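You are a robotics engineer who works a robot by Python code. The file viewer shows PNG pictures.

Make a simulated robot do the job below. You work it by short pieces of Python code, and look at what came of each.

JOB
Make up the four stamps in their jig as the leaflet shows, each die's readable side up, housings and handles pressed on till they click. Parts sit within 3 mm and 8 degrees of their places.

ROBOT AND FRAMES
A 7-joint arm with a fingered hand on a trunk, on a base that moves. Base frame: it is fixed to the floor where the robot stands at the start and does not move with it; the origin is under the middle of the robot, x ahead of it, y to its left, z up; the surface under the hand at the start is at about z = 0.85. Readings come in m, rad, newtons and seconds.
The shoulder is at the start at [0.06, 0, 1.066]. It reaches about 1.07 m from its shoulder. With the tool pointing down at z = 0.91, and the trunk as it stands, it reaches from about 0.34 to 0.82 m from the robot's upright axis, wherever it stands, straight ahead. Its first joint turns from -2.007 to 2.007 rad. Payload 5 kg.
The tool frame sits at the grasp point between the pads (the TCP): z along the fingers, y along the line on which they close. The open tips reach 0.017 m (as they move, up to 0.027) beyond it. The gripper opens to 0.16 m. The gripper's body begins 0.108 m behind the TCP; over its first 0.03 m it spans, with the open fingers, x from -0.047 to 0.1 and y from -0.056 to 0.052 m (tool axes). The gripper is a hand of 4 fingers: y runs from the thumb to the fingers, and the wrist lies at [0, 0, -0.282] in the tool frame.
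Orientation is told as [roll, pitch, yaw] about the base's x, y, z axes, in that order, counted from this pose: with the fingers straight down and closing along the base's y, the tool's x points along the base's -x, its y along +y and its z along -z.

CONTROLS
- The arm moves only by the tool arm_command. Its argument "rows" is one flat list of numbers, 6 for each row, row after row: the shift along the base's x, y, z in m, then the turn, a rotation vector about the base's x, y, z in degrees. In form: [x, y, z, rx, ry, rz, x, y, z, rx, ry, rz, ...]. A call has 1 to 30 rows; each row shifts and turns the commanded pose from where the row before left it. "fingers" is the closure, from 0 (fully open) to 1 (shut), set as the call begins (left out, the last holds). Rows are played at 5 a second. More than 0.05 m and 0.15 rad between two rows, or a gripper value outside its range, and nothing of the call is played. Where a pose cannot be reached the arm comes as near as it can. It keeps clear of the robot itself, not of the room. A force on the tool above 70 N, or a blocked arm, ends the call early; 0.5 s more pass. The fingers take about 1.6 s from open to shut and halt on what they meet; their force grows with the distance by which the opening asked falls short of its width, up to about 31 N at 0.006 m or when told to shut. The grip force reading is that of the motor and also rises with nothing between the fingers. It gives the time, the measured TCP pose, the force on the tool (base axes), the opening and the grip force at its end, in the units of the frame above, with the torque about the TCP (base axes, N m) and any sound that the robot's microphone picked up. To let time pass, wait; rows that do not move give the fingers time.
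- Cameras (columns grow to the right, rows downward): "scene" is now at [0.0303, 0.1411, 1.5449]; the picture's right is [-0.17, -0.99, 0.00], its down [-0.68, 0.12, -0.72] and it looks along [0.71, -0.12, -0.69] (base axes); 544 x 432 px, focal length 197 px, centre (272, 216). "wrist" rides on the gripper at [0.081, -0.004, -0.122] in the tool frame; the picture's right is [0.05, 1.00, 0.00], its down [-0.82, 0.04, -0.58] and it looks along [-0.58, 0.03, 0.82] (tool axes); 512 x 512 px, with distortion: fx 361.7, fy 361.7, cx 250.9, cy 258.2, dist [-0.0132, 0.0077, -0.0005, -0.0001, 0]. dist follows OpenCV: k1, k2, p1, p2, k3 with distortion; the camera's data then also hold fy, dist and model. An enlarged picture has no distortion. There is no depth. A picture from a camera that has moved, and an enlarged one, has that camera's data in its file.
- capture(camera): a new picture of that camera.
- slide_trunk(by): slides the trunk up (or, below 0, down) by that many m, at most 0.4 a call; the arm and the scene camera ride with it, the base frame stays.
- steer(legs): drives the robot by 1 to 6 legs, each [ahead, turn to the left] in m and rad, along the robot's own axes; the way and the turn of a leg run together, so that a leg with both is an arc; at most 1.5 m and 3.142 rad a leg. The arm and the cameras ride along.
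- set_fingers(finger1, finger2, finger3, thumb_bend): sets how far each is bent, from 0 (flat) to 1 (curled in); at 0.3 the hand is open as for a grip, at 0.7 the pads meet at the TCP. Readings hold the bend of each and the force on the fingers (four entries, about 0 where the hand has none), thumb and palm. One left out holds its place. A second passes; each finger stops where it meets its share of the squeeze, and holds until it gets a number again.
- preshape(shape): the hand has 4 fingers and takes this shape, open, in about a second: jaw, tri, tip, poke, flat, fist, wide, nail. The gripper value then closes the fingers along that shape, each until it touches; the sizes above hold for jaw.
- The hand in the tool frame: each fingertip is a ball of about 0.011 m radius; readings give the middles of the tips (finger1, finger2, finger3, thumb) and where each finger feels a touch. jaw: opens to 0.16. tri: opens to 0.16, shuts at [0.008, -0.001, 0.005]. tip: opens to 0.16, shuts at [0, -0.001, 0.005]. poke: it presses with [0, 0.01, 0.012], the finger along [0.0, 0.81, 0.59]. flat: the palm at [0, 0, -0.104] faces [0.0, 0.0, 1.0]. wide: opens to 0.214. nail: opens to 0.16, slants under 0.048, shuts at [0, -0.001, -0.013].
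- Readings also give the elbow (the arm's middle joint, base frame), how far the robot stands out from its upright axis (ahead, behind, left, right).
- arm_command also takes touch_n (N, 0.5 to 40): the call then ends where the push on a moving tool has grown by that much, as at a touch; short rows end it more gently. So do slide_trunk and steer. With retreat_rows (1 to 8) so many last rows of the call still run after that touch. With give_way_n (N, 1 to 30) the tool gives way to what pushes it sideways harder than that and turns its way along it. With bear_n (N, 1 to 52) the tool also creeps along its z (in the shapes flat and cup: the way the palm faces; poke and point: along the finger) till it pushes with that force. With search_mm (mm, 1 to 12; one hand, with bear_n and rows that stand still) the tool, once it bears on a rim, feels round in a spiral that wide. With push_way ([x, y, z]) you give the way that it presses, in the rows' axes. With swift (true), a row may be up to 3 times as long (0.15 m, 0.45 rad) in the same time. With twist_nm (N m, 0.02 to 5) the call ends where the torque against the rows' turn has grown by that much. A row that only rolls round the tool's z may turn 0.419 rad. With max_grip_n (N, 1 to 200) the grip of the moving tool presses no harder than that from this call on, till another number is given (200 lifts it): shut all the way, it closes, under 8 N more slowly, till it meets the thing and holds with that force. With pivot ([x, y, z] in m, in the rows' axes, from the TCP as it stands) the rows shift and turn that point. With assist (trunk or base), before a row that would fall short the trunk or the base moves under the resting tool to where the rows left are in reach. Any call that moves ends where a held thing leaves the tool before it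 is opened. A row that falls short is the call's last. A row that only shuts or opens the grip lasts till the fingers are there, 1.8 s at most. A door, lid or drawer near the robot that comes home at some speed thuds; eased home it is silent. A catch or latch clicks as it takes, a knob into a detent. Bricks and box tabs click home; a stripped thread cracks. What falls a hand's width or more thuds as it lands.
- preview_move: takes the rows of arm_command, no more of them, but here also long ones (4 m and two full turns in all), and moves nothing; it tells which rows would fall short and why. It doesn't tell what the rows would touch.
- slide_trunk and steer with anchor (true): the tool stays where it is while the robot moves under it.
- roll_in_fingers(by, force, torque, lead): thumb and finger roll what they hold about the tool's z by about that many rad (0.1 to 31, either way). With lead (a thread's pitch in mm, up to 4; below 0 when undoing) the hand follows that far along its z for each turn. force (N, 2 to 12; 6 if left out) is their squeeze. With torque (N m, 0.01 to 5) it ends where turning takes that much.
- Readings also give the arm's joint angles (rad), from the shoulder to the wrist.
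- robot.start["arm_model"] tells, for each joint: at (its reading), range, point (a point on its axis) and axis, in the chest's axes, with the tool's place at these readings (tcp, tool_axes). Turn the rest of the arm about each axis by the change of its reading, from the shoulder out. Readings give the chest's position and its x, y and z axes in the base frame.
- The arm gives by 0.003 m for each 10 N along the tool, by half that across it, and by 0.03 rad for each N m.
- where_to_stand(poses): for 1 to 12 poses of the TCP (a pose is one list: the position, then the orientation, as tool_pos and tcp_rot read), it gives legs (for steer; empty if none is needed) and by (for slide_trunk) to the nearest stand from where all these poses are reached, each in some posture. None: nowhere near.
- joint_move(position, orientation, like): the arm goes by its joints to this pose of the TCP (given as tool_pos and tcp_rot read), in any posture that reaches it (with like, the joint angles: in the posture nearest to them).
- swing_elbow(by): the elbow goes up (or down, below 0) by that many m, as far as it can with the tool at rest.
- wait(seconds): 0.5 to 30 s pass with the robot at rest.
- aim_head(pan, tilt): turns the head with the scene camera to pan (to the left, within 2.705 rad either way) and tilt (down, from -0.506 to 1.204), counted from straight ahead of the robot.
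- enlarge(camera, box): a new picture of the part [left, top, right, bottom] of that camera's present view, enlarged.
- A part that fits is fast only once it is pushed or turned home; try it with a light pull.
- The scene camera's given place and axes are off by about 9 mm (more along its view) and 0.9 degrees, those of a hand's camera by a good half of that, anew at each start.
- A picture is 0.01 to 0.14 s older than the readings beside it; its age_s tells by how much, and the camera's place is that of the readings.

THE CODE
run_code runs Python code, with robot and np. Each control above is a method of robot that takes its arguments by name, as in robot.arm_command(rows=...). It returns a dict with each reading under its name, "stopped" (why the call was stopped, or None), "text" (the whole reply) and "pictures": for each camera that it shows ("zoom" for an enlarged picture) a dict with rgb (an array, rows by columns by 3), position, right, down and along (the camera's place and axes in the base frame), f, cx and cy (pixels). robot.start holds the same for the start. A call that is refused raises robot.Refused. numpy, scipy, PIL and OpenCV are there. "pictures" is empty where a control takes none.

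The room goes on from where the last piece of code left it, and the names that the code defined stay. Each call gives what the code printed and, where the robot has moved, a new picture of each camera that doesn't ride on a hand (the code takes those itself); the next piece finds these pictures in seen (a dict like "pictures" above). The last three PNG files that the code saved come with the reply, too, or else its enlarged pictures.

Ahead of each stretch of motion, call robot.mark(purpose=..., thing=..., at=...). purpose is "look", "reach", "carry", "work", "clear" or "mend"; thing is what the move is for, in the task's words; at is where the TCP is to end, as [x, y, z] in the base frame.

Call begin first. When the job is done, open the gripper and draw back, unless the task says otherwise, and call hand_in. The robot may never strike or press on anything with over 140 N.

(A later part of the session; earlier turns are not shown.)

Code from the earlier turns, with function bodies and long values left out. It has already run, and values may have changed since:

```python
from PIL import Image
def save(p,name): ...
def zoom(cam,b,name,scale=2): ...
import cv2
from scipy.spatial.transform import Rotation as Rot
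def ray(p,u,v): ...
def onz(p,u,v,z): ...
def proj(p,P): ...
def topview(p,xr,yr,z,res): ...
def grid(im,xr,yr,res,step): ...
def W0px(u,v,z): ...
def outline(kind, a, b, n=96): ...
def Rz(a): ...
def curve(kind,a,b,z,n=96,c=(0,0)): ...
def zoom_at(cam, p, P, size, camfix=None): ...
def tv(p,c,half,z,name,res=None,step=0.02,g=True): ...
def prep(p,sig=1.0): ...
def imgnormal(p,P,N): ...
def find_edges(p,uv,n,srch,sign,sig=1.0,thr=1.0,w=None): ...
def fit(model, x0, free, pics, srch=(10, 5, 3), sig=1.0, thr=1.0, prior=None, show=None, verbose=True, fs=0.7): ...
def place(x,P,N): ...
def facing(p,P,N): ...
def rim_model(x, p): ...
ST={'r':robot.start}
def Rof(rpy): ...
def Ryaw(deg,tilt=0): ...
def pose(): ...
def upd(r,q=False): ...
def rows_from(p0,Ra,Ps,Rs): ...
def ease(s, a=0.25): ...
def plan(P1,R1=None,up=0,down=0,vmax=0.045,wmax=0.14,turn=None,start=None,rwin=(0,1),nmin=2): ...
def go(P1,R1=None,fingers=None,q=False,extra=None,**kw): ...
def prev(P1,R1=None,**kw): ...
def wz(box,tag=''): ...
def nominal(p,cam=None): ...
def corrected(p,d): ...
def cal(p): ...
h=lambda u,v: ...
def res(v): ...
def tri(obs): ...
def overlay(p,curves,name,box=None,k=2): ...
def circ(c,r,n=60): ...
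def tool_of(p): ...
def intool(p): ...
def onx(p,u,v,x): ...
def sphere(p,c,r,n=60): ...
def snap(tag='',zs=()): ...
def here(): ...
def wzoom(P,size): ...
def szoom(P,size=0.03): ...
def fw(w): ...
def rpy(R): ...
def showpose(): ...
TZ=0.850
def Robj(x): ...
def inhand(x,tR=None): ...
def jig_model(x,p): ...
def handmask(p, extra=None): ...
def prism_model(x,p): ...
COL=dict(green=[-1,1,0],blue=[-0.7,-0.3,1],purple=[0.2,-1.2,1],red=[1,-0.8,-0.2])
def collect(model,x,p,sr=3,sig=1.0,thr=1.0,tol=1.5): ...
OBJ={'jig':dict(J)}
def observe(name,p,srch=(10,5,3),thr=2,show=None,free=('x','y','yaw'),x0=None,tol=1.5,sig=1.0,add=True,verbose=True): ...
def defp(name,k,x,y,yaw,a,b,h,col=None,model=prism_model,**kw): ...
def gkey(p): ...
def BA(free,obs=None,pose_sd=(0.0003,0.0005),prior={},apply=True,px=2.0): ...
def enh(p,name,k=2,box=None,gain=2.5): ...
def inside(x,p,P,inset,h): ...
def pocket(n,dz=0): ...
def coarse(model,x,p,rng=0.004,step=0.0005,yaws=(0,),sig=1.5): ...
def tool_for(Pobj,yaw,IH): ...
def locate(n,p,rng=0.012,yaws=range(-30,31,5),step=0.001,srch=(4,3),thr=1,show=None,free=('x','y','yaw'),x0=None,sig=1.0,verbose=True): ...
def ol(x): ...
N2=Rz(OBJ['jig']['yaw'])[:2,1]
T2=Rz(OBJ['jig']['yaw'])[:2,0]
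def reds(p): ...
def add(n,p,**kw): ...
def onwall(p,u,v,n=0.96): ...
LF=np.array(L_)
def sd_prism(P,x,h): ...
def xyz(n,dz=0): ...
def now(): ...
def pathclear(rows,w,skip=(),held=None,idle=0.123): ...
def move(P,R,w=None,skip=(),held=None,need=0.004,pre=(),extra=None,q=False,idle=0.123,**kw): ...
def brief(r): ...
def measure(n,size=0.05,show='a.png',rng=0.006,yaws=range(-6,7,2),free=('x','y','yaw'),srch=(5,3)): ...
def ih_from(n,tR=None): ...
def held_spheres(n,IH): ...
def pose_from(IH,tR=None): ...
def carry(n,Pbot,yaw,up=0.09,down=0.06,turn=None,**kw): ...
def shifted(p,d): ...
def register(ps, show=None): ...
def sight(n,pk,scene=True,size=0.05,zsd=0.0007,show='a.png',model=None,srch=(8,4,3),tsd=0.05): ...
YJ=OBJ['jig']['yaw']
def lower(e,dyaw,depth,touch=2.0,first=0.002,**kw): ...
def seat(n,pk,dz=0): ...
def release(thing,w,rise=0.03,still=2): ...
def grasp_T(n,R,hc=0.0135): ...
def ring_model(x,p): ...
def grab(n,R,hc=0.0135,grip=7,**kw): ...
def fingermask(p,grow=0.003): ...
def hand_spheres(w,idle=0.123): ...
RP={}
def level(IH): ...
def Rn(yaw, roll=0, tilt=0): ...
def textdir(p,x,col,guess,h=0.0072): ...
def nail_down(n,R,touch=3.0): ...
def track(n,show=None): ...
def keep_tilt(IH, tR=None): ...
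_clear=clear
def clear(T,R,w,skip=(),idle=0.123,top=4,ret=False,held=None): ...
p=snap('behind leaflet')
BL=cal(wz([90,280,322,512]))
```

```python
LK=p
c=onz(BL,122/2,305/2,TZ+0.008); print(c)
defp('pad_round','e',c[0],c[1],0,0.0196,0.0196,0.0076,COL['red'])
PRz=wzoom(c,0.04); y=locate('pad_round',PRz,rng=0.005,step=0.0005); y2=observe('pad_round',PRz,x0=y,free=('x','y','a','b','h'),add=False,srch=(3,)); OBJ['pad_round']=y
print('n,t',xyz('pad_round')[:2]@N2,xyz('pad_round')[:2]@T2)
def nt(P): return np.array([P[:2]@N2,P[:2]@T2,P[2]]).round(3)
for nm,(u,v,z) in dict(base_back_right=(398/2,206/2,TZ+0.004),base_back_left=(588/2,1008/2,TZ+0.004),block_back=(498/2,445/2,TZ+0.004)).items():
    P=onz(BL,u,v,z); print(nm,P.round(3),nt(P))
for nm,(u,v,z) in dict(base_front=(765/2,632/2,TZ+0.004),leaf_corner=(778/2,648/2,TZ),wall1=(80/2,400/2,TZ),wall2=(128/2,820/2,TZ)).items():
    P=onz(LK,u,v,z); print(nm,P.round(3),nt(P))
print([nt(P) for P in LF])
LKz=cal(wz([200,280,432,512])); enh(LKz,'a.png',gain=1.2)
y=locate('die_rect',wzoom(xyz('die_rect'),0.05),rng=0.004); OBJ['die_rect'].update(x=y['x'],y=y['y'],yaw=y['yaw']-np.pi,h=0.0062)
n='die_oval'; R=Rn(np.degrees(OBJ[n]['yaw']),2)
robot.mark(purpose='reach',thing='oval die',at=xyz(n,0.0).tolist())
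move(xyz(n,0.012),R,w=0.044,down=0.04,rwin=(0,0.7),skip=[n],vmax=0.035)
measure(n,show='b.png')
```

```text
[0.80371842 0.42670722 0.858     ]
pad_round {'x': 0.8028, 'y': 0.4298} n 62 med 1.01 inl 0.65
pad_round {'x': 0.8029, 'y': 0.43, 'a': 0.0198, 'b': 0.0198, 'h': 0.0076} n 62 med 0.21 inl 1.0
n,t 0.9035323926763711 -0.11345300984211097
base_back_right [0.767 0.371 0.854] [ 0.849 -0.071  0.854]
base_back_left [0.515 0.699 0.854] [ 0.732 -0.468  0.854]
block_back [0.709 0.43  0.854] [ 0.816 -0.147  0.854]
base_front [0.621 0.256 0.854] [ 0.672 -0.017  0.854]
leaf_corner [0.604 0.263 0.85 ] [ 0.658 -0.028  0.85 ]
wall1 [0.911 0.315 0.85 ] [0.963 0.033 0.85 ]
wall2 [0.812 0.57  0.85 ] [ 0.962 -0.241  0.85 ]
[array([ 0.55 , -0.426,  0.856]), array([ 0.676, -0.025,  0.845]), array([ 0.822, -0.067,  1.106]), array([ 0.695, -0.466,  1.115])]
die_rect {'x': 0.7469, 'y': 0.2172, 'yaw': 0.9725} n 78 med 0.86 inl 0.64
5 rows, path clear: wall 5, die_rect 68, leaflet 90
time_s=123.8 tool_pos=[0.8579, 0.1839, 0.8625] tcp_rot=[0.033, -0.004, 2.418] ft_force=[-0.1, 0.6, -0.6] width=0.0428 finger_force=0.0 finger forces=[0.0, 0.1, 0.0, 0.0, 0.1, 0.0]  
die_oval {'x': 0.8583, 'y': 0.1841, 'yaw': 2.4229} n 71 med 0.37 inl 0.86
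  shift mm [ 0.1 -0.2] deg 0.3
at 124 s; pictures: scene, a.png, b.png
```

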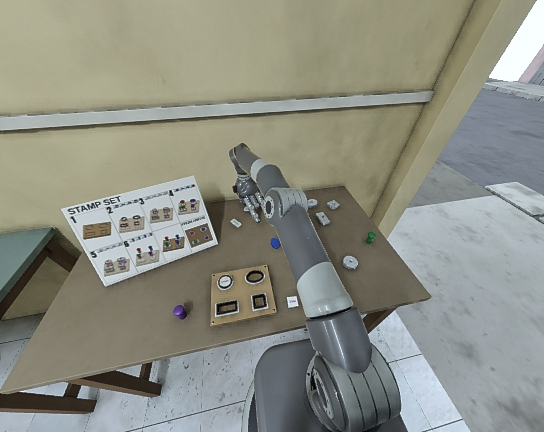

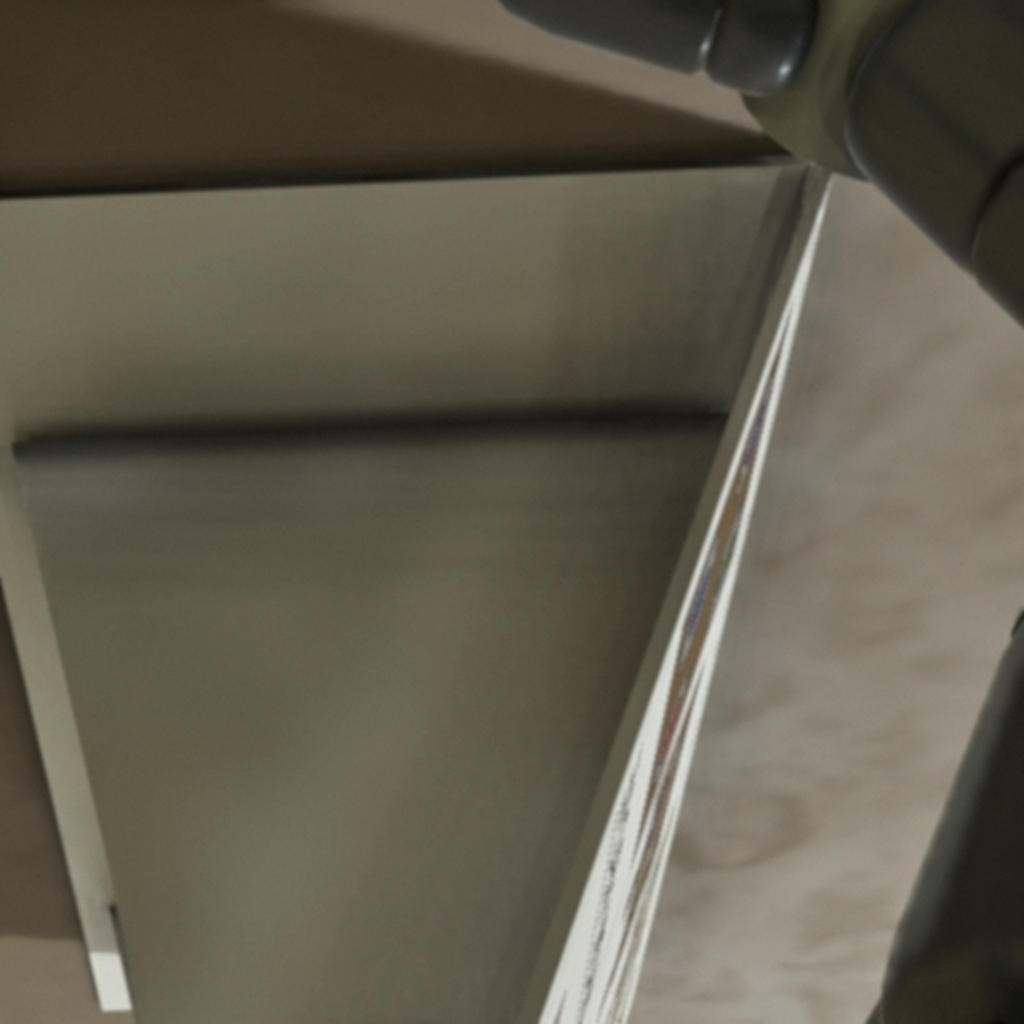

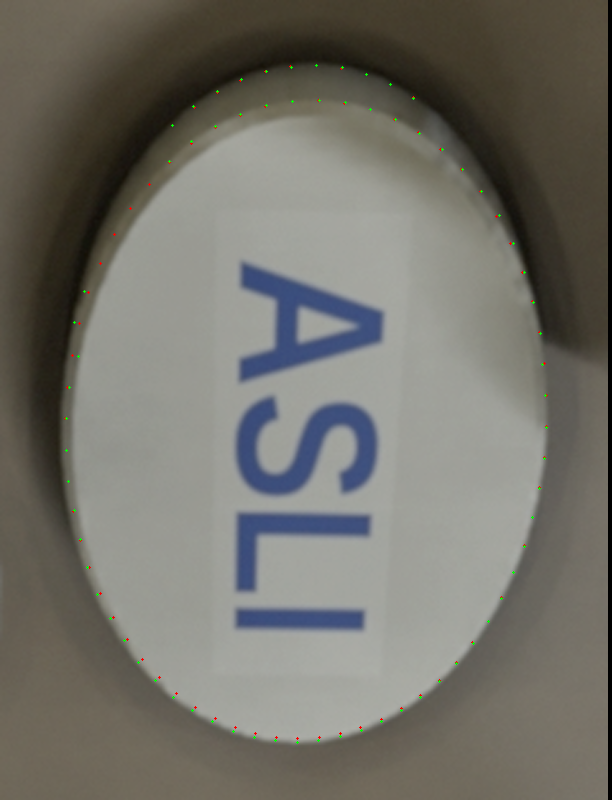

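```python
def nail_grab(n,R,grip=9,lift=True):
    t,Ra=now(); e=xyz(n)-t; rv=np.degrees(Rot.from_matrix(R@Ra.T).as_rotvec()); d=-e[2]+0.003
    rows=[e[0],e[1],-0.003,*rv]; d-=0.003
    while d>1e-6:
        s=0.004 if d>0.009 else 0.0015; rows+=[0,0,-s,0,0,0]; d-=s
    r=upd(robot.arm_command(rows=[float(a) for a in rows],touch_n=3.0))
    r=upd(robot.arm_command(rows=[0]*18,bear_n=4)); print('at',((now()[0]-xyz(n))*1000).round(1))
    r=upd(robot.arm_command(rows=[0]*30,fingers=1.0,max_grip_n=grip,bear_n=3)); print('at',((now()[0]-xyz(n))*1000).round(1),r['fingertips'])
    ST['IH']=ih_from(n); track(n)
def nail_lift(n,thing,at):
    robot.mark(purpose='carry',thing=thing,at=[float(a) for a in at])
    r=upd(robot.arm_command(rows=[0,0,0.003,0,0,0, 0,0,0.005,0,0,0, 0,0,0.005,0,0,0])); print(r['fingertips']); y=track(n,'b.png'); enh(ST['z'],'a.png',gain=1.3); return y
R=Rn(np.degrees(OBJ[n]['yaw']),2)
nail_grab(n,R); y=nail_lift(n,'oval die',RP['oval']+[0,0,0.014])
```

```text
time_s=126.1 tool_pos=[0.861, 0.1865, 0.8508] tcp_rot=[0.031, -0.002, 2.418] ft_force=[0.9, -1.1, 1.9] width=0.0429 finger_force=0.1 finger forces=[0.0, 0.0, 0.0, 0.0, 2.5, 0.0] STOP: stopped in row 8: the force on the tool changed by as much as was aske
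   > touch: [-, -, -, [0.0005, -0.0351, -0.0017]]
time_s=126.8 tool_pos=[0.8612, 0.1867, 0.8506] tcp_rot=[0.029, -0.001, 2.418] ft_force=[-1.0, -0.8, 4.0] width=0.0431 finger_force=0.2 finger forces=[0.1, 0.1, 0.0, 0.0, 4.0, 0.0]  
   > mean force: [0.0, -0.34, 3.16]
   > touch: [-, -, -, [0.0, -0.0346, -0.002]]
at [ 1.9  1.4 -0.1]
time_s=128.6 tool_pos=[0.8587, 0.185, 0.8484] tcp_rot=[0.041, 0.007, 2.42] ft_force=[0.3, -0.2, 2.4] width=0.0298 finger_force=4.8 finger forces=[1.3, 2.9, 1.1, 0.0, 4.2, 0.0]  
   > mean force: [-0.38, -0.16, 2.96]
   > touch: [[0.0299, 0.1115, 0.0039], [-0.0001, 0.0169, -0.007], [-0.0301, 0.1127, 0.0048], [0.0, -0.0201, -0.0078]]
at [ 0.2  0.6 -0.9] [[0.0295, 0.1124, -0.0052], [-0.0011, 0.0238, -0.0116], [-0.0298, 0.1145, -0.0057], [-0.0002, -0.0287, -0.0137]]
in hand [-0.4 -1.3  0.1] rot [-9.6 -0.9  1.7]
time_s=129.7 tool_pos=[0.8595, 0.1856, 0.8608] tcp_rot=[0.033, 0.006, 2.419] ft_force=[0.1, 0.0, 0.2] width=0.0275 finger_force=8.8 finger forces=[0.0, 6.2, 0.1, 0.1, 5.9, 0.1]  
   > touch: [-, [-0.0001, 0.0168, -0.0032], -, [0.0, -0.0172, -0.0066]]
[[0.0301, 0.1026, 0.0012], [-0.0011, 0.0238, -0.0116], [-0.03, 0.1116, -0.0045], [0.0008, -0.0279, -0.0138]]
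in hand [ 0.4 -1.1  0.4] rot [-15.1   0.3   2.2]
at 130 s; pictures: scene, b.png, a.png
```

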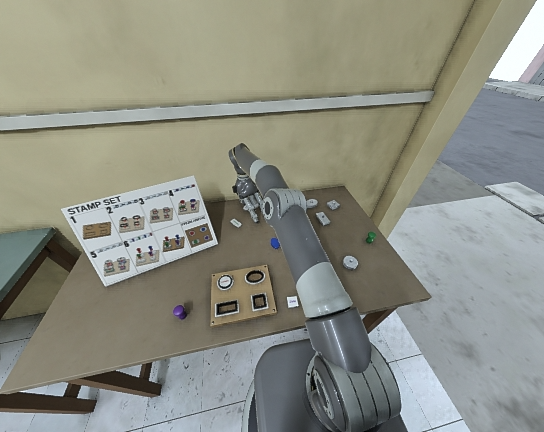

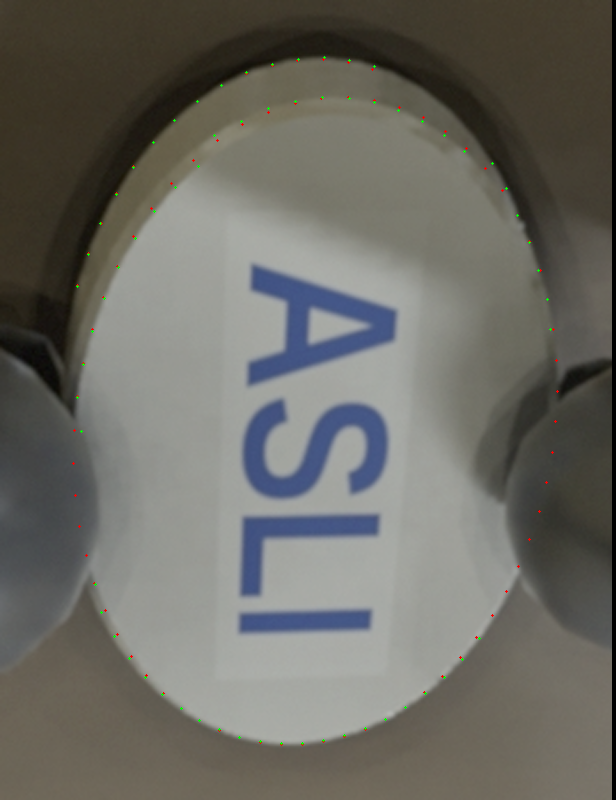

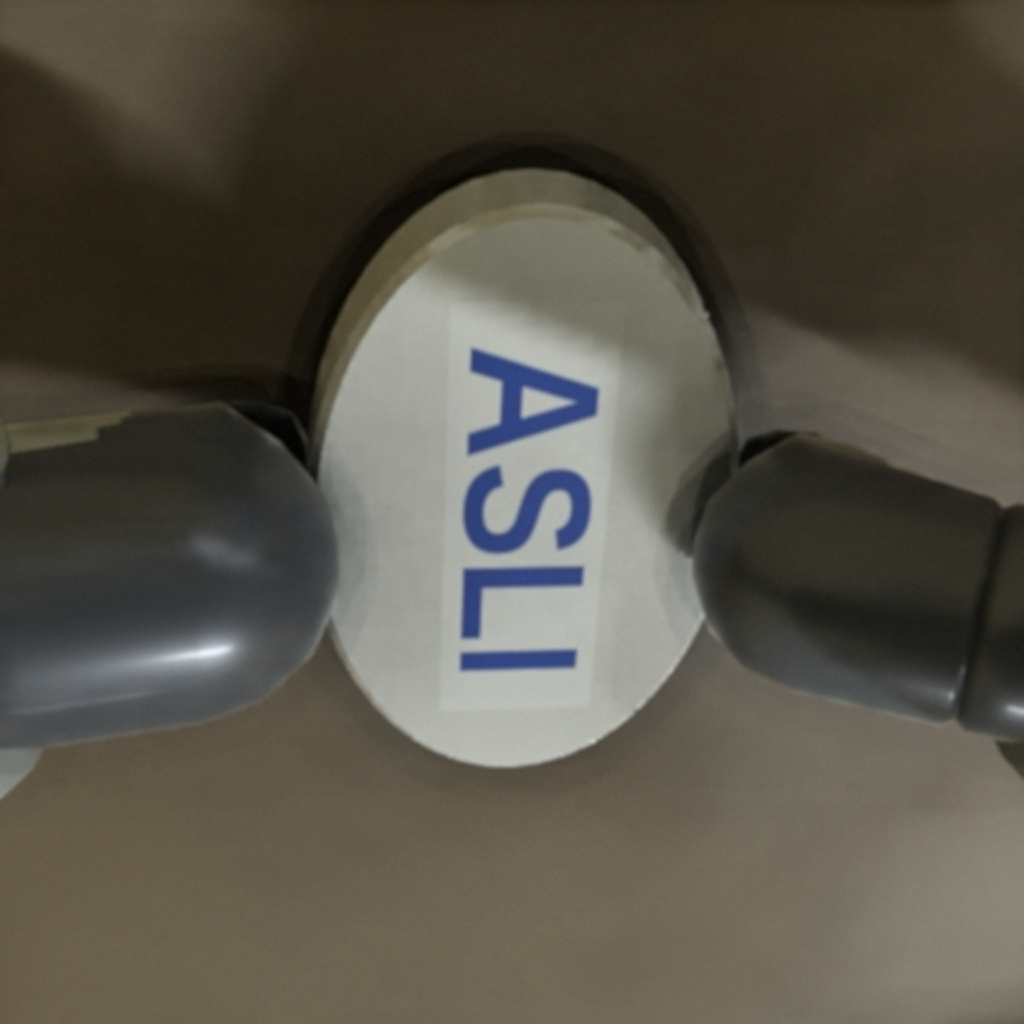

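```python
t,R_=here()
a=wzoom(t+R_@[0,0.016,-0.003],0.014); b=wzoom(t+R_@[0,-0.018,-0.003],0.014)
im=np.hstack([np.clip(b['rgb']*1.8,0,255),np.clip(a['rgb']*2.2,0,255)]).astype(np.uint8); Image.fromarray(im).save('a.png')
s=szoom(t); enh(s,'b.png',k=6,box=(200,150,350,280),gain=1.4)
y0=fit(prism_model,dict(y,rx=0,ry=0),['x','y','z','yaw'],[ST['z']],srch=(8,4),thr=1); print(y['_med'])
```

```text
{'x': 0.8604, 'y': 0.1859, 'z': 0.8601, 'yaw': 2.3739} n 60 med 0.49 inl 0.83
0.5082538451497094
at 130 s; pictures: a.png, b.png
```

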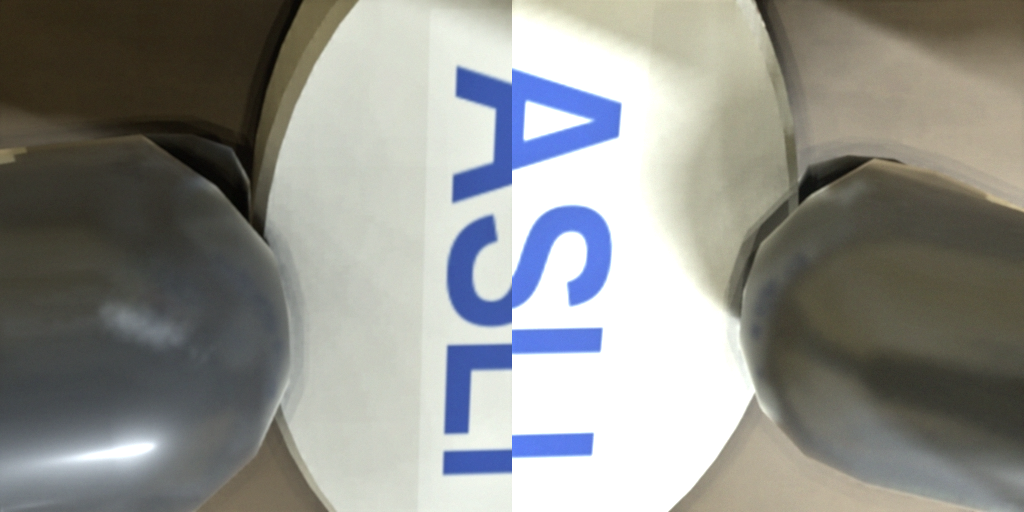

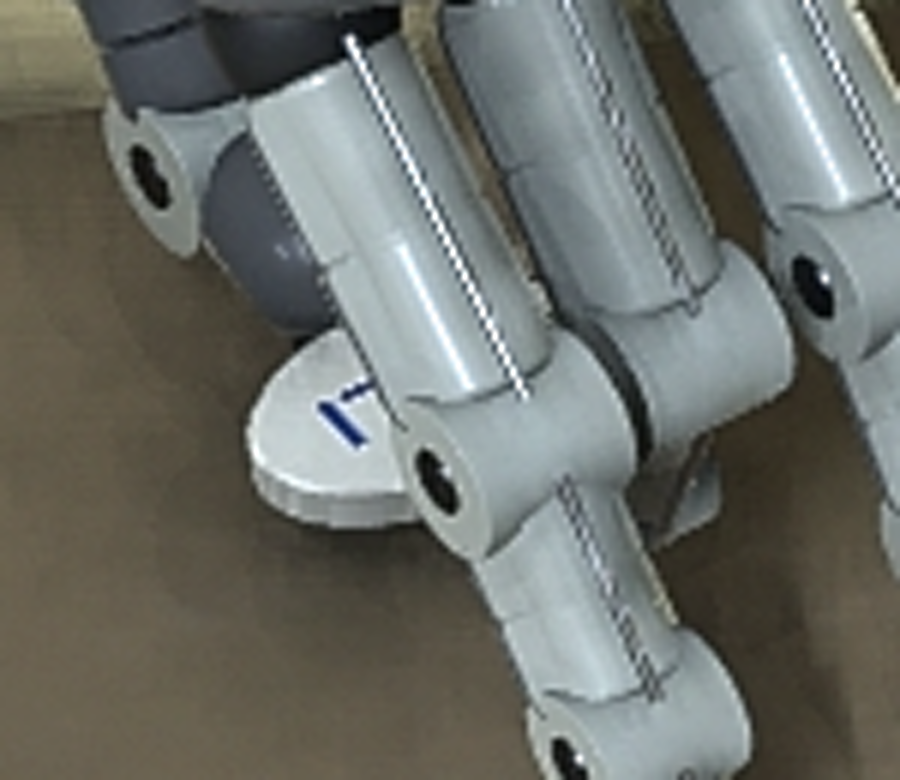

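```python
zc=ST['z']
def textdir3(p,x,col,h=0.0072,rng=12):
    res=0.0001; g=np.arange(-0.03,0.03,res); U,V=np.meshgrid(g,g,indexing='ij'); L=np.stack([U,V,np.full_like(U,h)],-1)
    uv=proj(p,L@Robj(x).T+[x['x'],x['y'],x['z']]).astype(np.float32); im=cv2.remap(p['rgb'],uv[...,0],uv[...,1],cv2.INTER_LINEAR).astype(float)
    s=im@np.array(col,float); ins=(np.abs(U)<x['a']*0.8)&(np.abs(V)<x['b']*0.55); m=(s>0.5*(np.percentile(s[ins],99)+np.median(s[ins])))&ins
    P=np.stack([U[m],V[m]],1); A=np.radians(np.arange(-rng,rng+0.1,0.2)); wd=[np.ptp(np.percentile(P@[-np.sin(a),np.cos(a)],[0.5,99.5])) for a in A]
    return np.degrees(A[int(np.argmin(wd))]),min(wd),(P.max(0)+P.min(0))/2,np.ptp(P,axis=0)
for tl in (0,-4,-8,-12,-16):
    ax=Rz(y['yaw'])[:,0]*np.radians(tl); yy=fit(prism_model,dict(y,rx=ax[0],ry=ax[1]),['x','y','z','yaw'],[zc],srch=(8,4,3),thr=1,verbose=False)
    o=textdir3(zc,yy,COL['blue']); print(tl,'med',round(yy['_med'],2),'z',round(yy['z'],4),'text vs outline',round(o[0],1),np.round(o[2]*1000,2),np.round(o[3]*1000,2))
```

```text
0 med 0.45 z 0.8601 text vs outline 1.6 [-0.    0.25] [31.8 10.9]
-4 med 0.32 z 0.86 text vs outline -0.2 [-0.35  0.05] [31.7 10.3]
-8 med 0.29 z 0.8601 text vs outline -1.8 [-0.35 -0.35] [32.3 10.9]
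-12 med 0.52 z 0.8601 text vs outline -3.0 [-0.35 -0.75] [32.7 11.5]
-16 med 0.92 z 0.8605 text vs outline -4.6 [-0.5 -1.2] [33.2 12.4]
at 130 s; pictures: none, as the robot has not moved
```

```python
ax=Rz(y['yaw'])[:,0]*np.radians(-4.5); yy=fit(prism_model,dict(y,rx=ax[0],ry=ax[1]),['x','y','z','yaw'],[zc],srch=(8,4,3),thr=1); ST['IH']=inhand(yy)
Sj=szoom([0.42,0.09,0.87],0.1)
def rings_now(ks,p=None):
    S=p or szoom([0.42,0.09,0.87],0.1)
    jj=fit(jig_model,dict(OBJ['jig'],inner=False),['x','y'],[S],srch=(3,2),thr=3,verbose=False); Sq=shifted(S,np.array([OBJ['jig']['x']-jj['x'],OBJ['jig']['y']-jj['y'],0]))
    return Sq
pk=RP['oval']
T,R=tool_for(pk+[0,0,0.019],YJ,keep_tilt(ST['IH'])); print(np.degrees(rpy(R)))
r=move(T,R,skip=[n],held=held_spheres(n,ST['IH']),up=0.03,down=0.015,need=0.002,vmax=0.028,wmax=0.125,turn=152,rwin=(0.03,0.97))
print(ST['r']['fingertips'])
if not r['stopped']:
    e,dyaw,y=sight(n,pk,size=0.045,zsd=0.001,tsd=0.02); save(ST['snap'],'b.png'); print(textdir3(ST['pics'][0],y,COL['blue']))
```

```text
{'x': 0.8606, 'y': 0.1861, 'z': 0.86, 'yaw': 2.4095} n 59 med 0.31 inl 0.97
in hand [ 0.1 -0.8  1.1] rot [-6.3 -0.5 -0.5]
[  1.85061838   0.24968165 -68.37112583]
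24 rows, path clear: ring_oval 4, jig 17, wall 19
time_s=134.9 tool_pos=[0.4804, 0.0612, 0.8869] tcp_rot=[0.029, 0.003, -1.19] ft_force=[0.4, 0.1, 0.2] width=0.0268 finger_force=9.2 finger forces=[0.0, 7.7, 0.0, 0.0, 7.2, 0.0]  
   > touch: [-, [0.0005, 0.0185, -0.0019], -, [0.001, -0.0196, -0.0059]]
[[0.0302, 0.0943, 0.005], [-0.0002, 0.0241, -0.0103], [-0.0295, 0.0961, 0.0035], [0.0008, -0.0279, -0.0138]]
register mm [-0.7 -0.5 -0.1] n 129 med 0.27 | read-cam [-0.7  1.  -0.2]
{'x': 0.4793, 'y': 0.0599, 'z': 0.886, 'rx': -0.0349, 'ry': 0.0843, 'yaw': -1.1992} n 62 med 0.33 inl 0.98
{'x': 0.4794, 'y': 0.0597, 'z': 0.8857, 'rx': -0.0355, 'ry': 0.075, 'yaw': -1.2041} n 112 med 0.33 inl 0.98
in hand [ 0.3 -1.   1.3] rot [-6.4 -0.6 -1. ]
to go mm [1.1 0.5] yaw 0.1 tilt [-2.   4.3] bottom over floor 19.2
(np.float64(-4.263256414560602e-14), np.float64(0.00999999999999994), array([-0.00035,  0.00005]), array([0.0315, 0.0103]))
at 135 s; pictures: scene, a.png, b.png
```

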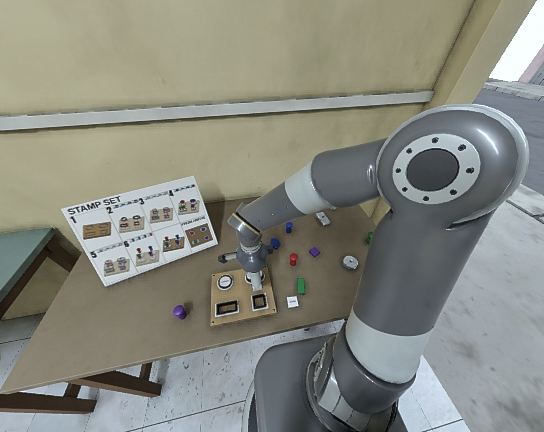

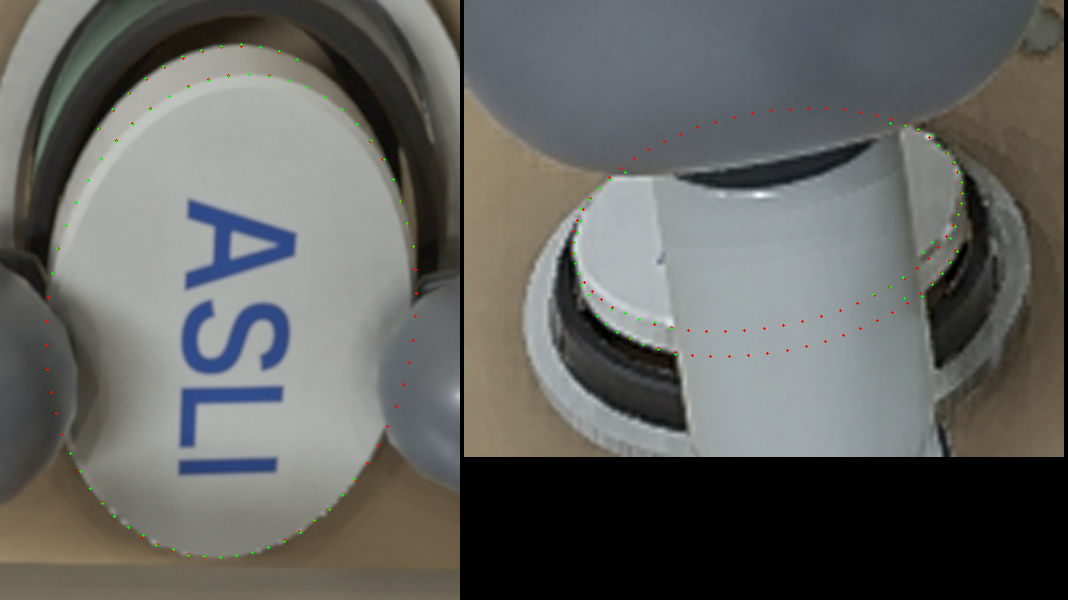

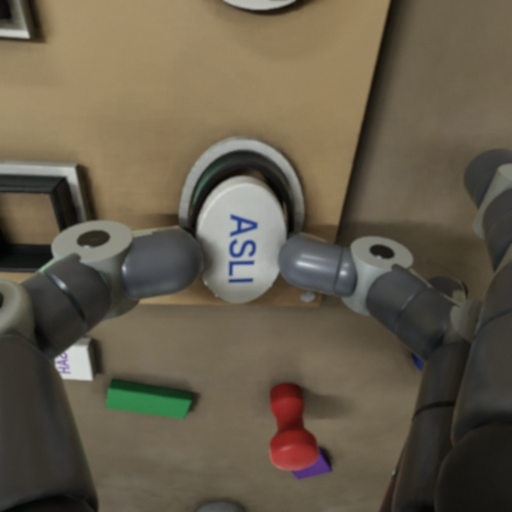

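```python
r=lower(e,dyaw,y['z']-pk[2]-0.0141,touch=2.0,first=0.0012)
e,dyaw,y=sight(n,pk,size=0.045,zsd=0.001,tsd=0.02)
```

```text
time_s=136.0 tool_pos=[0.4822, 0.0616, 0.8817] tcp_rot=[0.029, 0.004, -1.191] ft_force=[0.1, 0.5, -0.4] width=0.0268 finger_force=9.5 finger forces=[0.0, 7.7, 0.1, 0.1, 7.1, 0.1]  
   > touch: [-, [0.0003, 0.0168, -0.0023], -, [0.0006, -0.0188, -0.005]]
part at {'x': 0.481, 'y': 0.0619, 'z': 0.8807, 'yaw': -1.2055, 'rx': -0.0338, 'ry': 0.0752}
register mm [-0.5 -1.5 -0.4] n 130 med 0.27 | read-cam [ 0.4 -0.8 -0.7]
{'x': 0.4803, 'y': 0.0608, 'z': 0.8808, 'rx': -0.0327, 'ry': 0.0767, 'yaw': -1.2044} n 62 med 0.27 inl 0.97
{'x': 0.4803, 'y': 0.0607, 'z': 0.8807, 'rx': -0.0333, 'ry': 0.0764, 'yaw': -1.2044} n 117 med 0.26 inl 0.99
in hand [ 0.3 -1.   1.3] rot [-6.4 -0.5 -0.9]
to go mm [ 0.1 -0.6] yaw 0.1 tilt [-1.9  4.4] bottom over floor 14.2
at 136 s; pictures: scene, a.png
```

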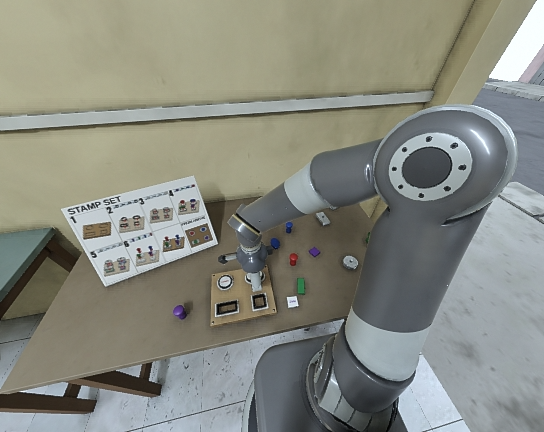

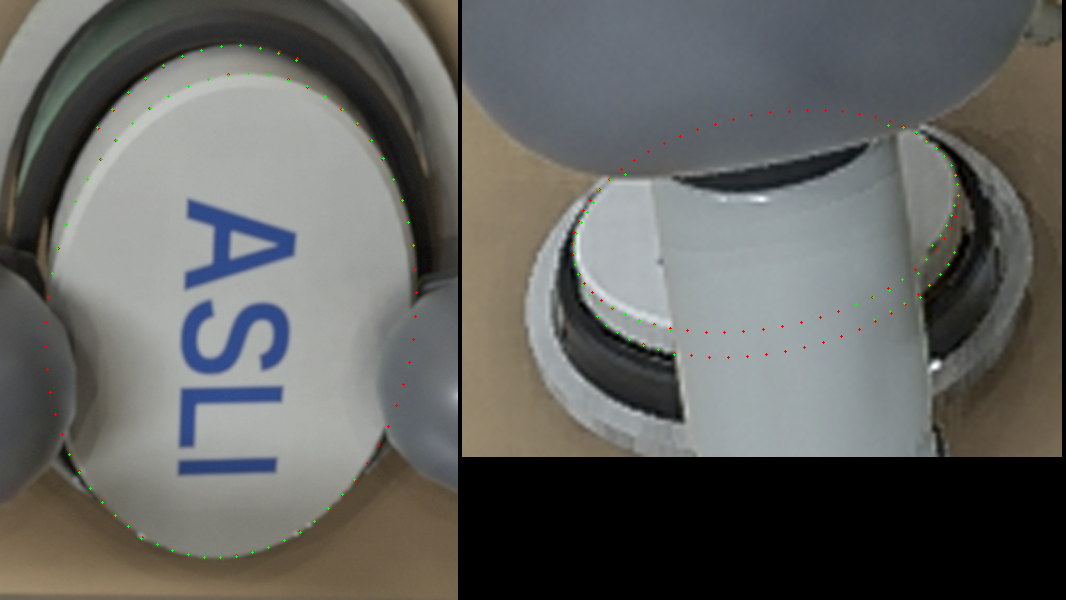

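```python
robot.mark(purpose='clear',thing='oval die',at=(pk+[0,0,0.02]).tolist())
r=upd(robot.arm_command(rows=[0.0001,-0.0004,0,0,0,0]+[0]*12,fingers=fw(0.044)))
z=wzoom(pk+[0,0,0.01],0.045); enh(z,'c.png',gain=1.3)
OBJ['die_oval'].update(x=pk[0],y=pk[1],z=pk[2]+0.002,yaw=YJ)
```

```text
time_s=137.8 tool_pos=[0.4823, 0.0616, 0.8818] tcp_rot=[0.029, 0.004, -1.191] ft_force=[-0.2, 0.7, 0.3] width=0.0424 finger_force=0.1 finger forces=[0.1, 0.1, 0.0, 0.1, 0.0, 0.0]  
   > mean force: [0.01, -0.19, -0.07]
at 138 s; pictures: scene, c.png
```

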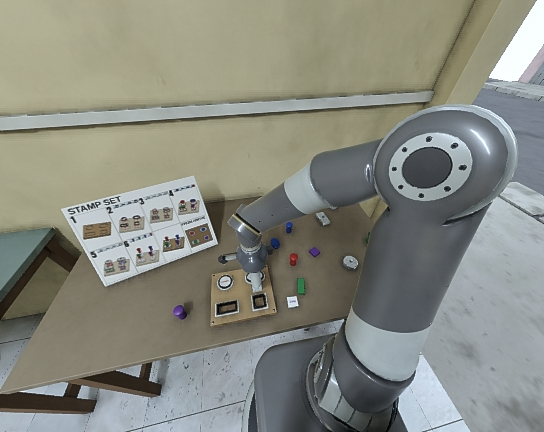

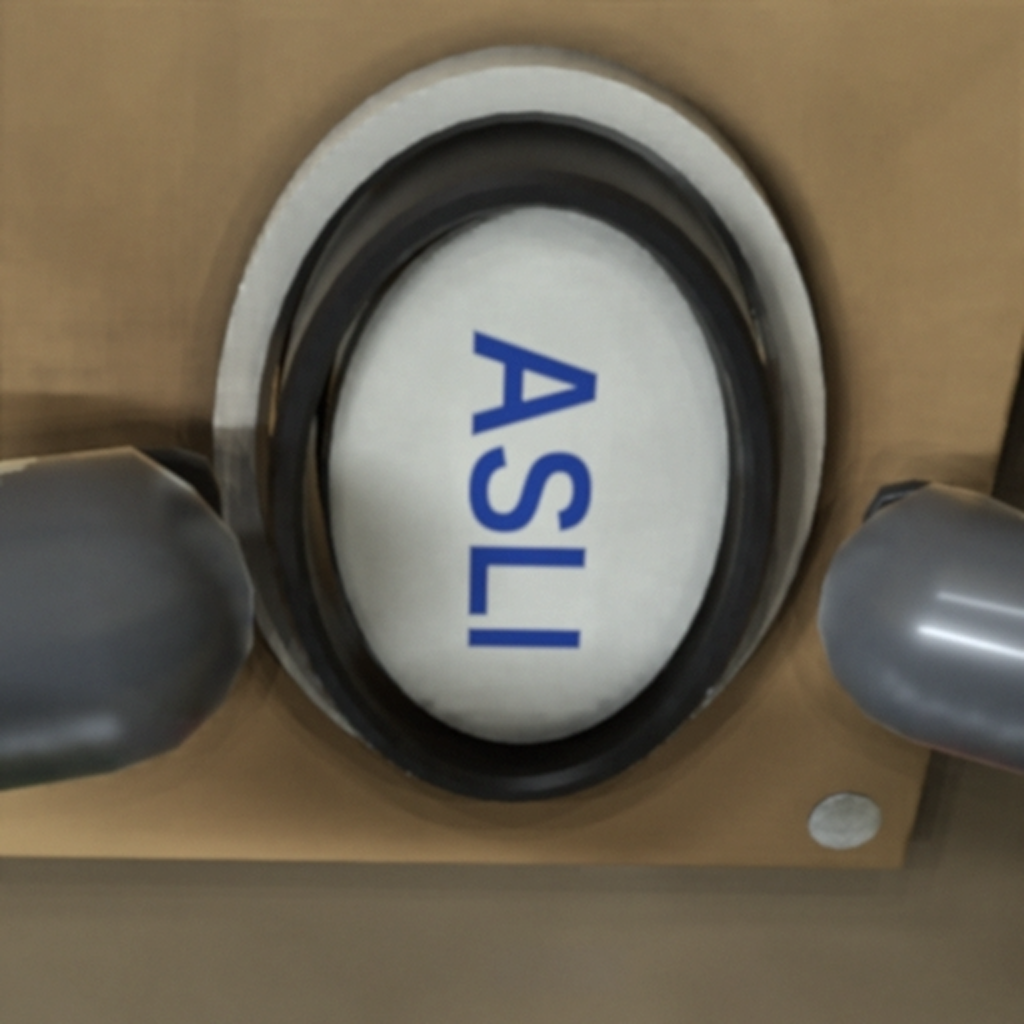

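```python
OBJ['stand']=dict(k='r',x=0.568,y=0.4775,z=TZ,yaw=np.radians(38),a=0.094,b=0.208,h=0.005)
OBJ['block']=dict(k='r',x=0.56,y=0.49,z=TZ,yaw=np.radians(38),a=0.083,b=0.145,h=0.2)
OBJ['block']=dict(OBJ['block'],x=0.595,y=0.518,a=0.04)
n='die_rect'; OBJ[n].update(a=0.029,b=0.012); print(np.degrees(OBJ[n]['yaw']))
R=Rn(np.degrees(OBJ[n]['yaw']),2); clear(xyz(n,-0.001),R,0.034,skip=[n])
robot.mark(purpose='reach',thing='rectangular die',at=xyz(n,0.0).tolist())
move(xyz(n,0.016),R,w=0.034,up=0.04,down=0.05,pre=[0,0,0.004,0,0,0],rwin=(0.03,0.9),skip=['die_oval'])
measure(n); save(ST['snap'],'b.png')
```

```text
-124.27754250372107
clear: leaflet 30, stand 43, wall 81, block 112
11 rows, path clear: ring_oval 5, die_rect 16, jig 17
time_s=140.5 tool_pos=[0.7465, 0.2161, 0.8661] tcp_rot=[0.041, -0.002, -2.168] ft_force=[-0.1, 1.0, 1.3] width=0.0332 finger_force=0.1 finger forces=[0.1, 0.1, 0.1, 0.0, 0.0, 0.1]  
die_rect {'x': 0.7484, 'y': 0.2174, 'yaw': -2.1679} n 80 med 0.34 inl 1.0
  shift mm [1.3 1. ] deg 0.1
at 140 s; pictures: scene, a.png, b.png
```

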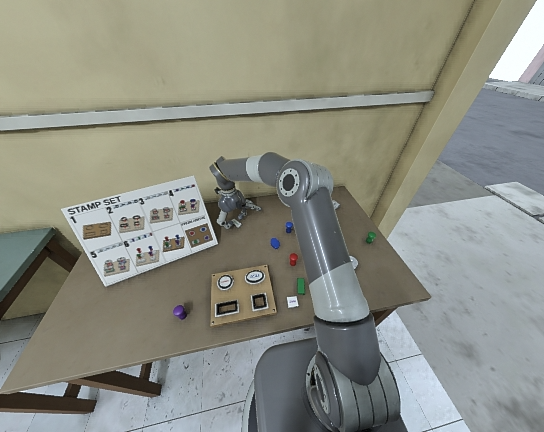

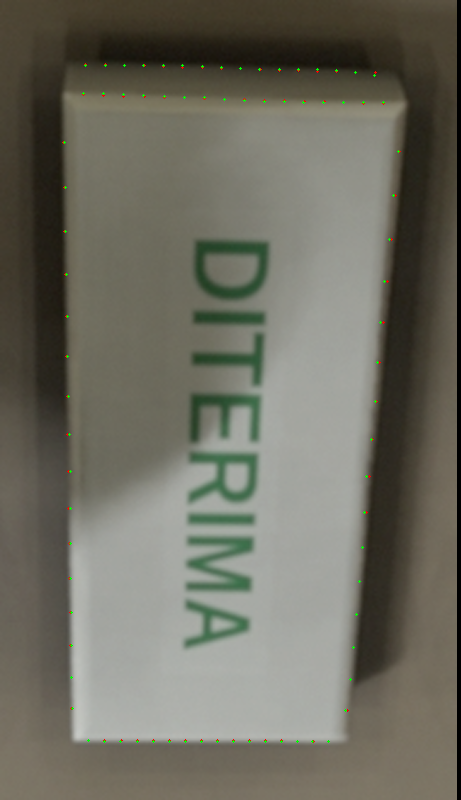

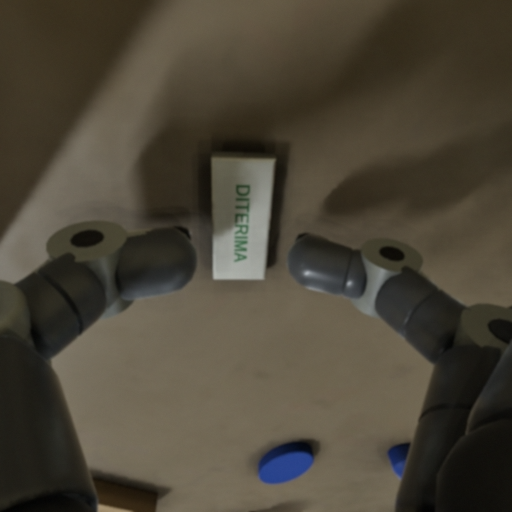

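```python
R=Rn(np.degrees(OBJ[n]['yaw']),1.5)
nail_grab(n,R); y=nail_lift(n,'rectangular die',RP['rect']+[0,0,0.014]); print(textdir3(ST['z'],y,COL['green']))
```

```text
time_s=142.8 tool_pos=[0.7483, 0.2183, 0.8484] tcp_rot=[0.023, 0.006, -2.167] ft_force=[0.6, 1.5, 1.3] width=0.0334 finger_force=0.0 finger forces=[0.0, 0.0, 0.0, 0.0, 1.3, 0.1] STOP: stopped in row 9: the force on the tool changed by as much as was aske
   > touch: [-, -, -, [0.0003, -0.0292, -0.0018]]
time_s=143.5 tool_pos=[0.7482, 0.2184, 0.8482] tcp_rot=[0.021, 0.006, -2.164] ft_force=[-1.0, -0.9, 5.0] width=0.034 finger_force=0.0 finger forces=[0.0, 0.1, 0.0, 0.0, 4.5, 0.0]  
   > mean force: [0.2, -0.23, 2.53]
   > touch: [-, -, -, [0.0005, -0.03, -0.0022]]
at [ 0.5  0.3 -1.2]
time_s=145.5 tool_pos=[0.7489, 0.2189, 0.8493] tcp_rot=[0.033, 0.006, -2.166] ft_force=[0.3, -0.1, 3.2] width=0.0176 finger_force=5.0 finger forces=[1.5, 3.2, 1.8, 0.0, 3.6, 0.0]  
   > mean force: [0.53, 0.01, 3.12]
   > touch: [[0.0304, 0.114, 0.0026], [0.0, 0.0088, -0.0087], [-0.0295, 0.1139, 0.0026], [-0.0001, -0.0144, -0.008]]
at [ 0.8  0.5 -0.5] [[0.0296, 0.1144, -0.0055], [0.0005, 0.0172, -0.0119], [-0.0302, 0.114, -0.0062], [0.0, -0.0243, -0.0141]]
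in hand [-1.6 -2.7 -0.2] rot [-0.3 -1.1  0.3]
time_s=146.5 tool_pos=[0.7486, 0.2189, 0.8621] tcp_rot=[0.025, 0.005, -2.166] ft_force=[-0.3, -0.2, -0.1] width=0.0175 finger_force=5.4 finger forces=[0.0, 3.3, 0.0, 0.0, 3.1, 0.0]  
   > touch: [-, [0.0002, 0.0091, -0.0078], -, [-0.0002, -0.015, -0.0084]]
[[0.0303, 0.1128, -0.0046], [0.0005, 0.0172, -0.0119], [-0.0298, 0.1124, -0.0041], [0.0, -0.0243, -0.0141]]
in hand [ 0.1 -2.7 -2.6] rot [1.2 0.9 1. ]
(np.float64(-0.8000000000000398), np.float64(0.00515497383601763), array([-0.00055,  0.00045]), array([0.0367, 0.0057]))
at 146 s; pictures: scene, b.png, a.png
```

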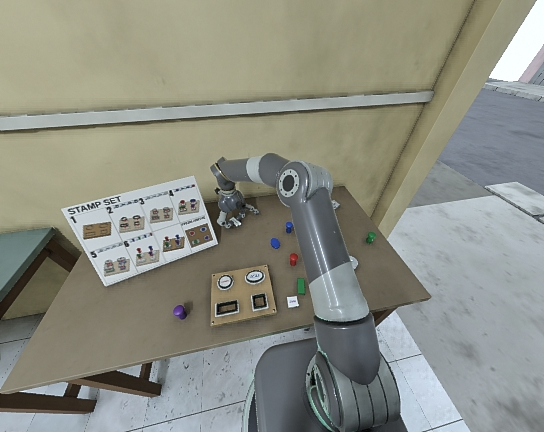

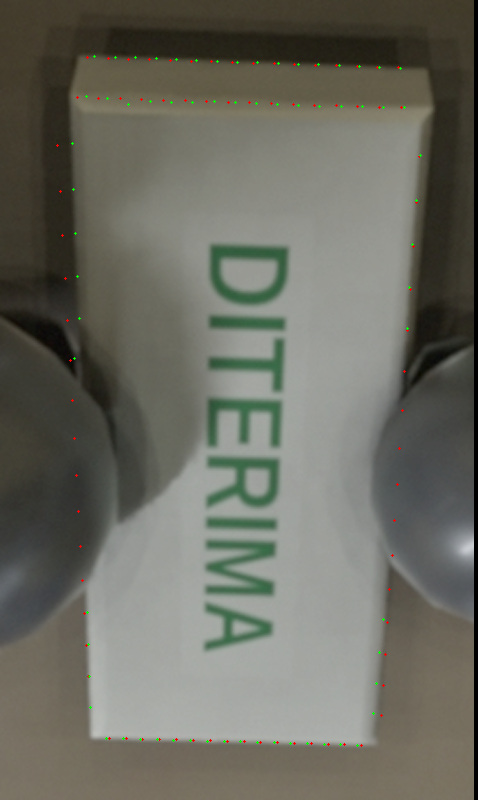

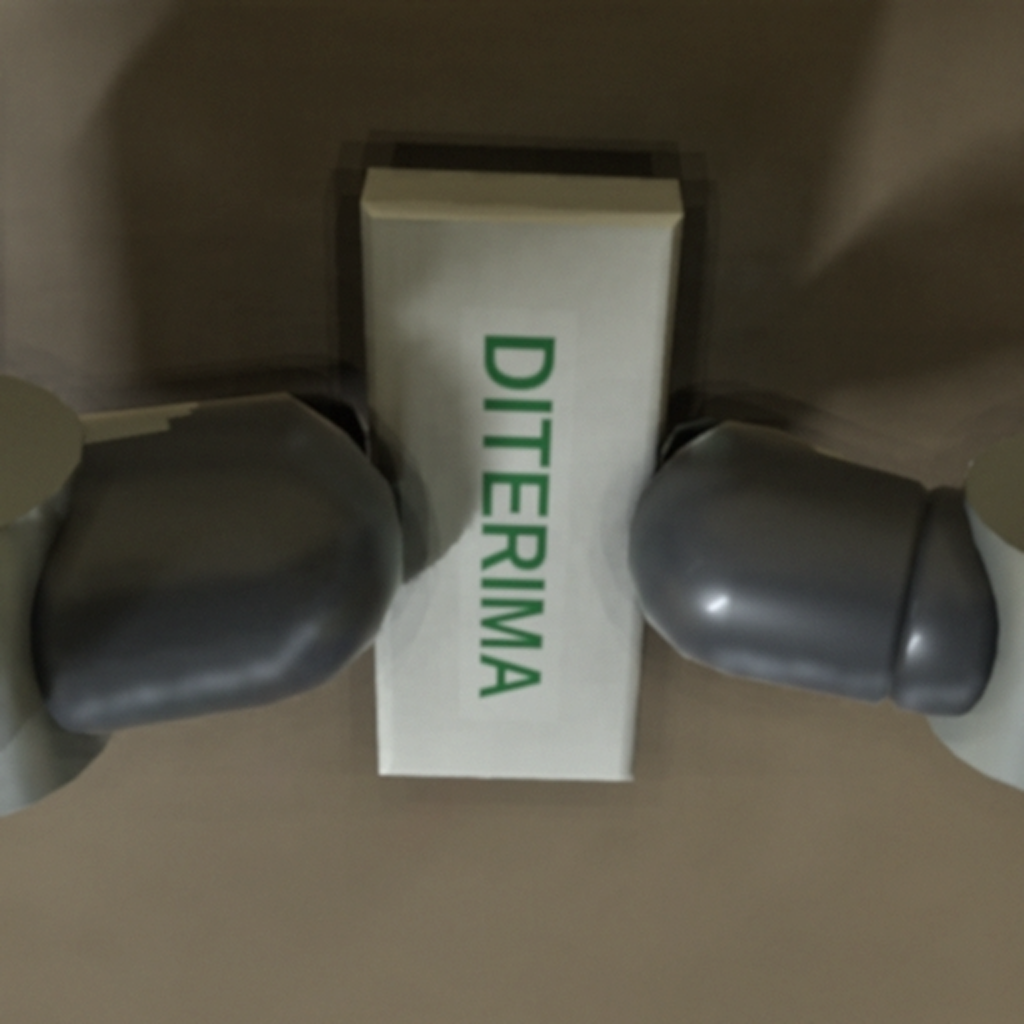

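```python
ST['IH']=(np.array([-0.0008,-0.0025,0.0]),ST['IH'][1])
pk=RP['rect']
R=Rn(np.degrees(YJ)-0.5,5.0); T=pk+[0,0,0.024]-R@ST['IH'][0]
r=move(T,R,skip=[n],held=held_spheres(n,ST['IH']),up=0.05,down=0.025,need=0.001,vmax=0.028,wmax=0.1,rwin=(0.03,0.8))
print(ST['r']['fingertips'])
if not r['stopped']:
    e,dyaw,y=sight(n,pk,size=0.045,zsd=0.0015,tsd=0.1); save(ST['snap'],'b.png'); print(textdir3(ST['pics'][0],y,COL['green']))
```

```text
17 rows, path clear: ring_round 5, ring_rect 9, die_round 11
time_s=150.2 tool_pos=[0.3591, 0.1254, 0.8908] tcp_rot=[0.084, -0.008, -1.219] ft_force=[-0.5, -0.3, 0.3] width=0.0168 finger_force=4.9 finger forces=[0.0, 3.4, 0.0, 0.1, 3.1, 0.0]  
   > touch: [-, [-0.0003, 0.0095, -0.0079], -, [0.0, -0.0132, -0.0076]]
[[0.0303, 0.1128, -0.0046], [0.0008, 0.0182, -0.0113], [-0.0298, 0.1124, -0.0041], [0.0001, -0.023, -0.0141]]
register mm [-1.1 -0.7  0.4] n 264 med 0.33 | read-cam [-0.1  0.1  0.8]
{'x': 0.3565, 'y': 0.1227, 'z': 0.8895, 'rx': 0.0118, 'ry': -0.0753, 'yaw': -1.2122} n 64 med 0.24 inl 0.95
{'x': 0.3567, 'y': 0.1225, 'z': 0.8891, 'rx': 0.0081, 'ry': -0.0818, 'yaw': -1.2088} n 94 med 0.37 inl 0.97
in hand [-1.4 -2.2  1.1] rot [-0.3 -0.8  0.5]
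to go mm [0.5 1.4] yaw 0.3 tilt [ 0.5 -4.7] bottom over floor 22.6
(np.float64(-4.263256414560602e-14), np.float64(0.005299999999999971), array([-0.00035,  0.0003 ]), array([0.0359, 0.0054]))
at 150 s; pictures: scene, a.png, b.png
```

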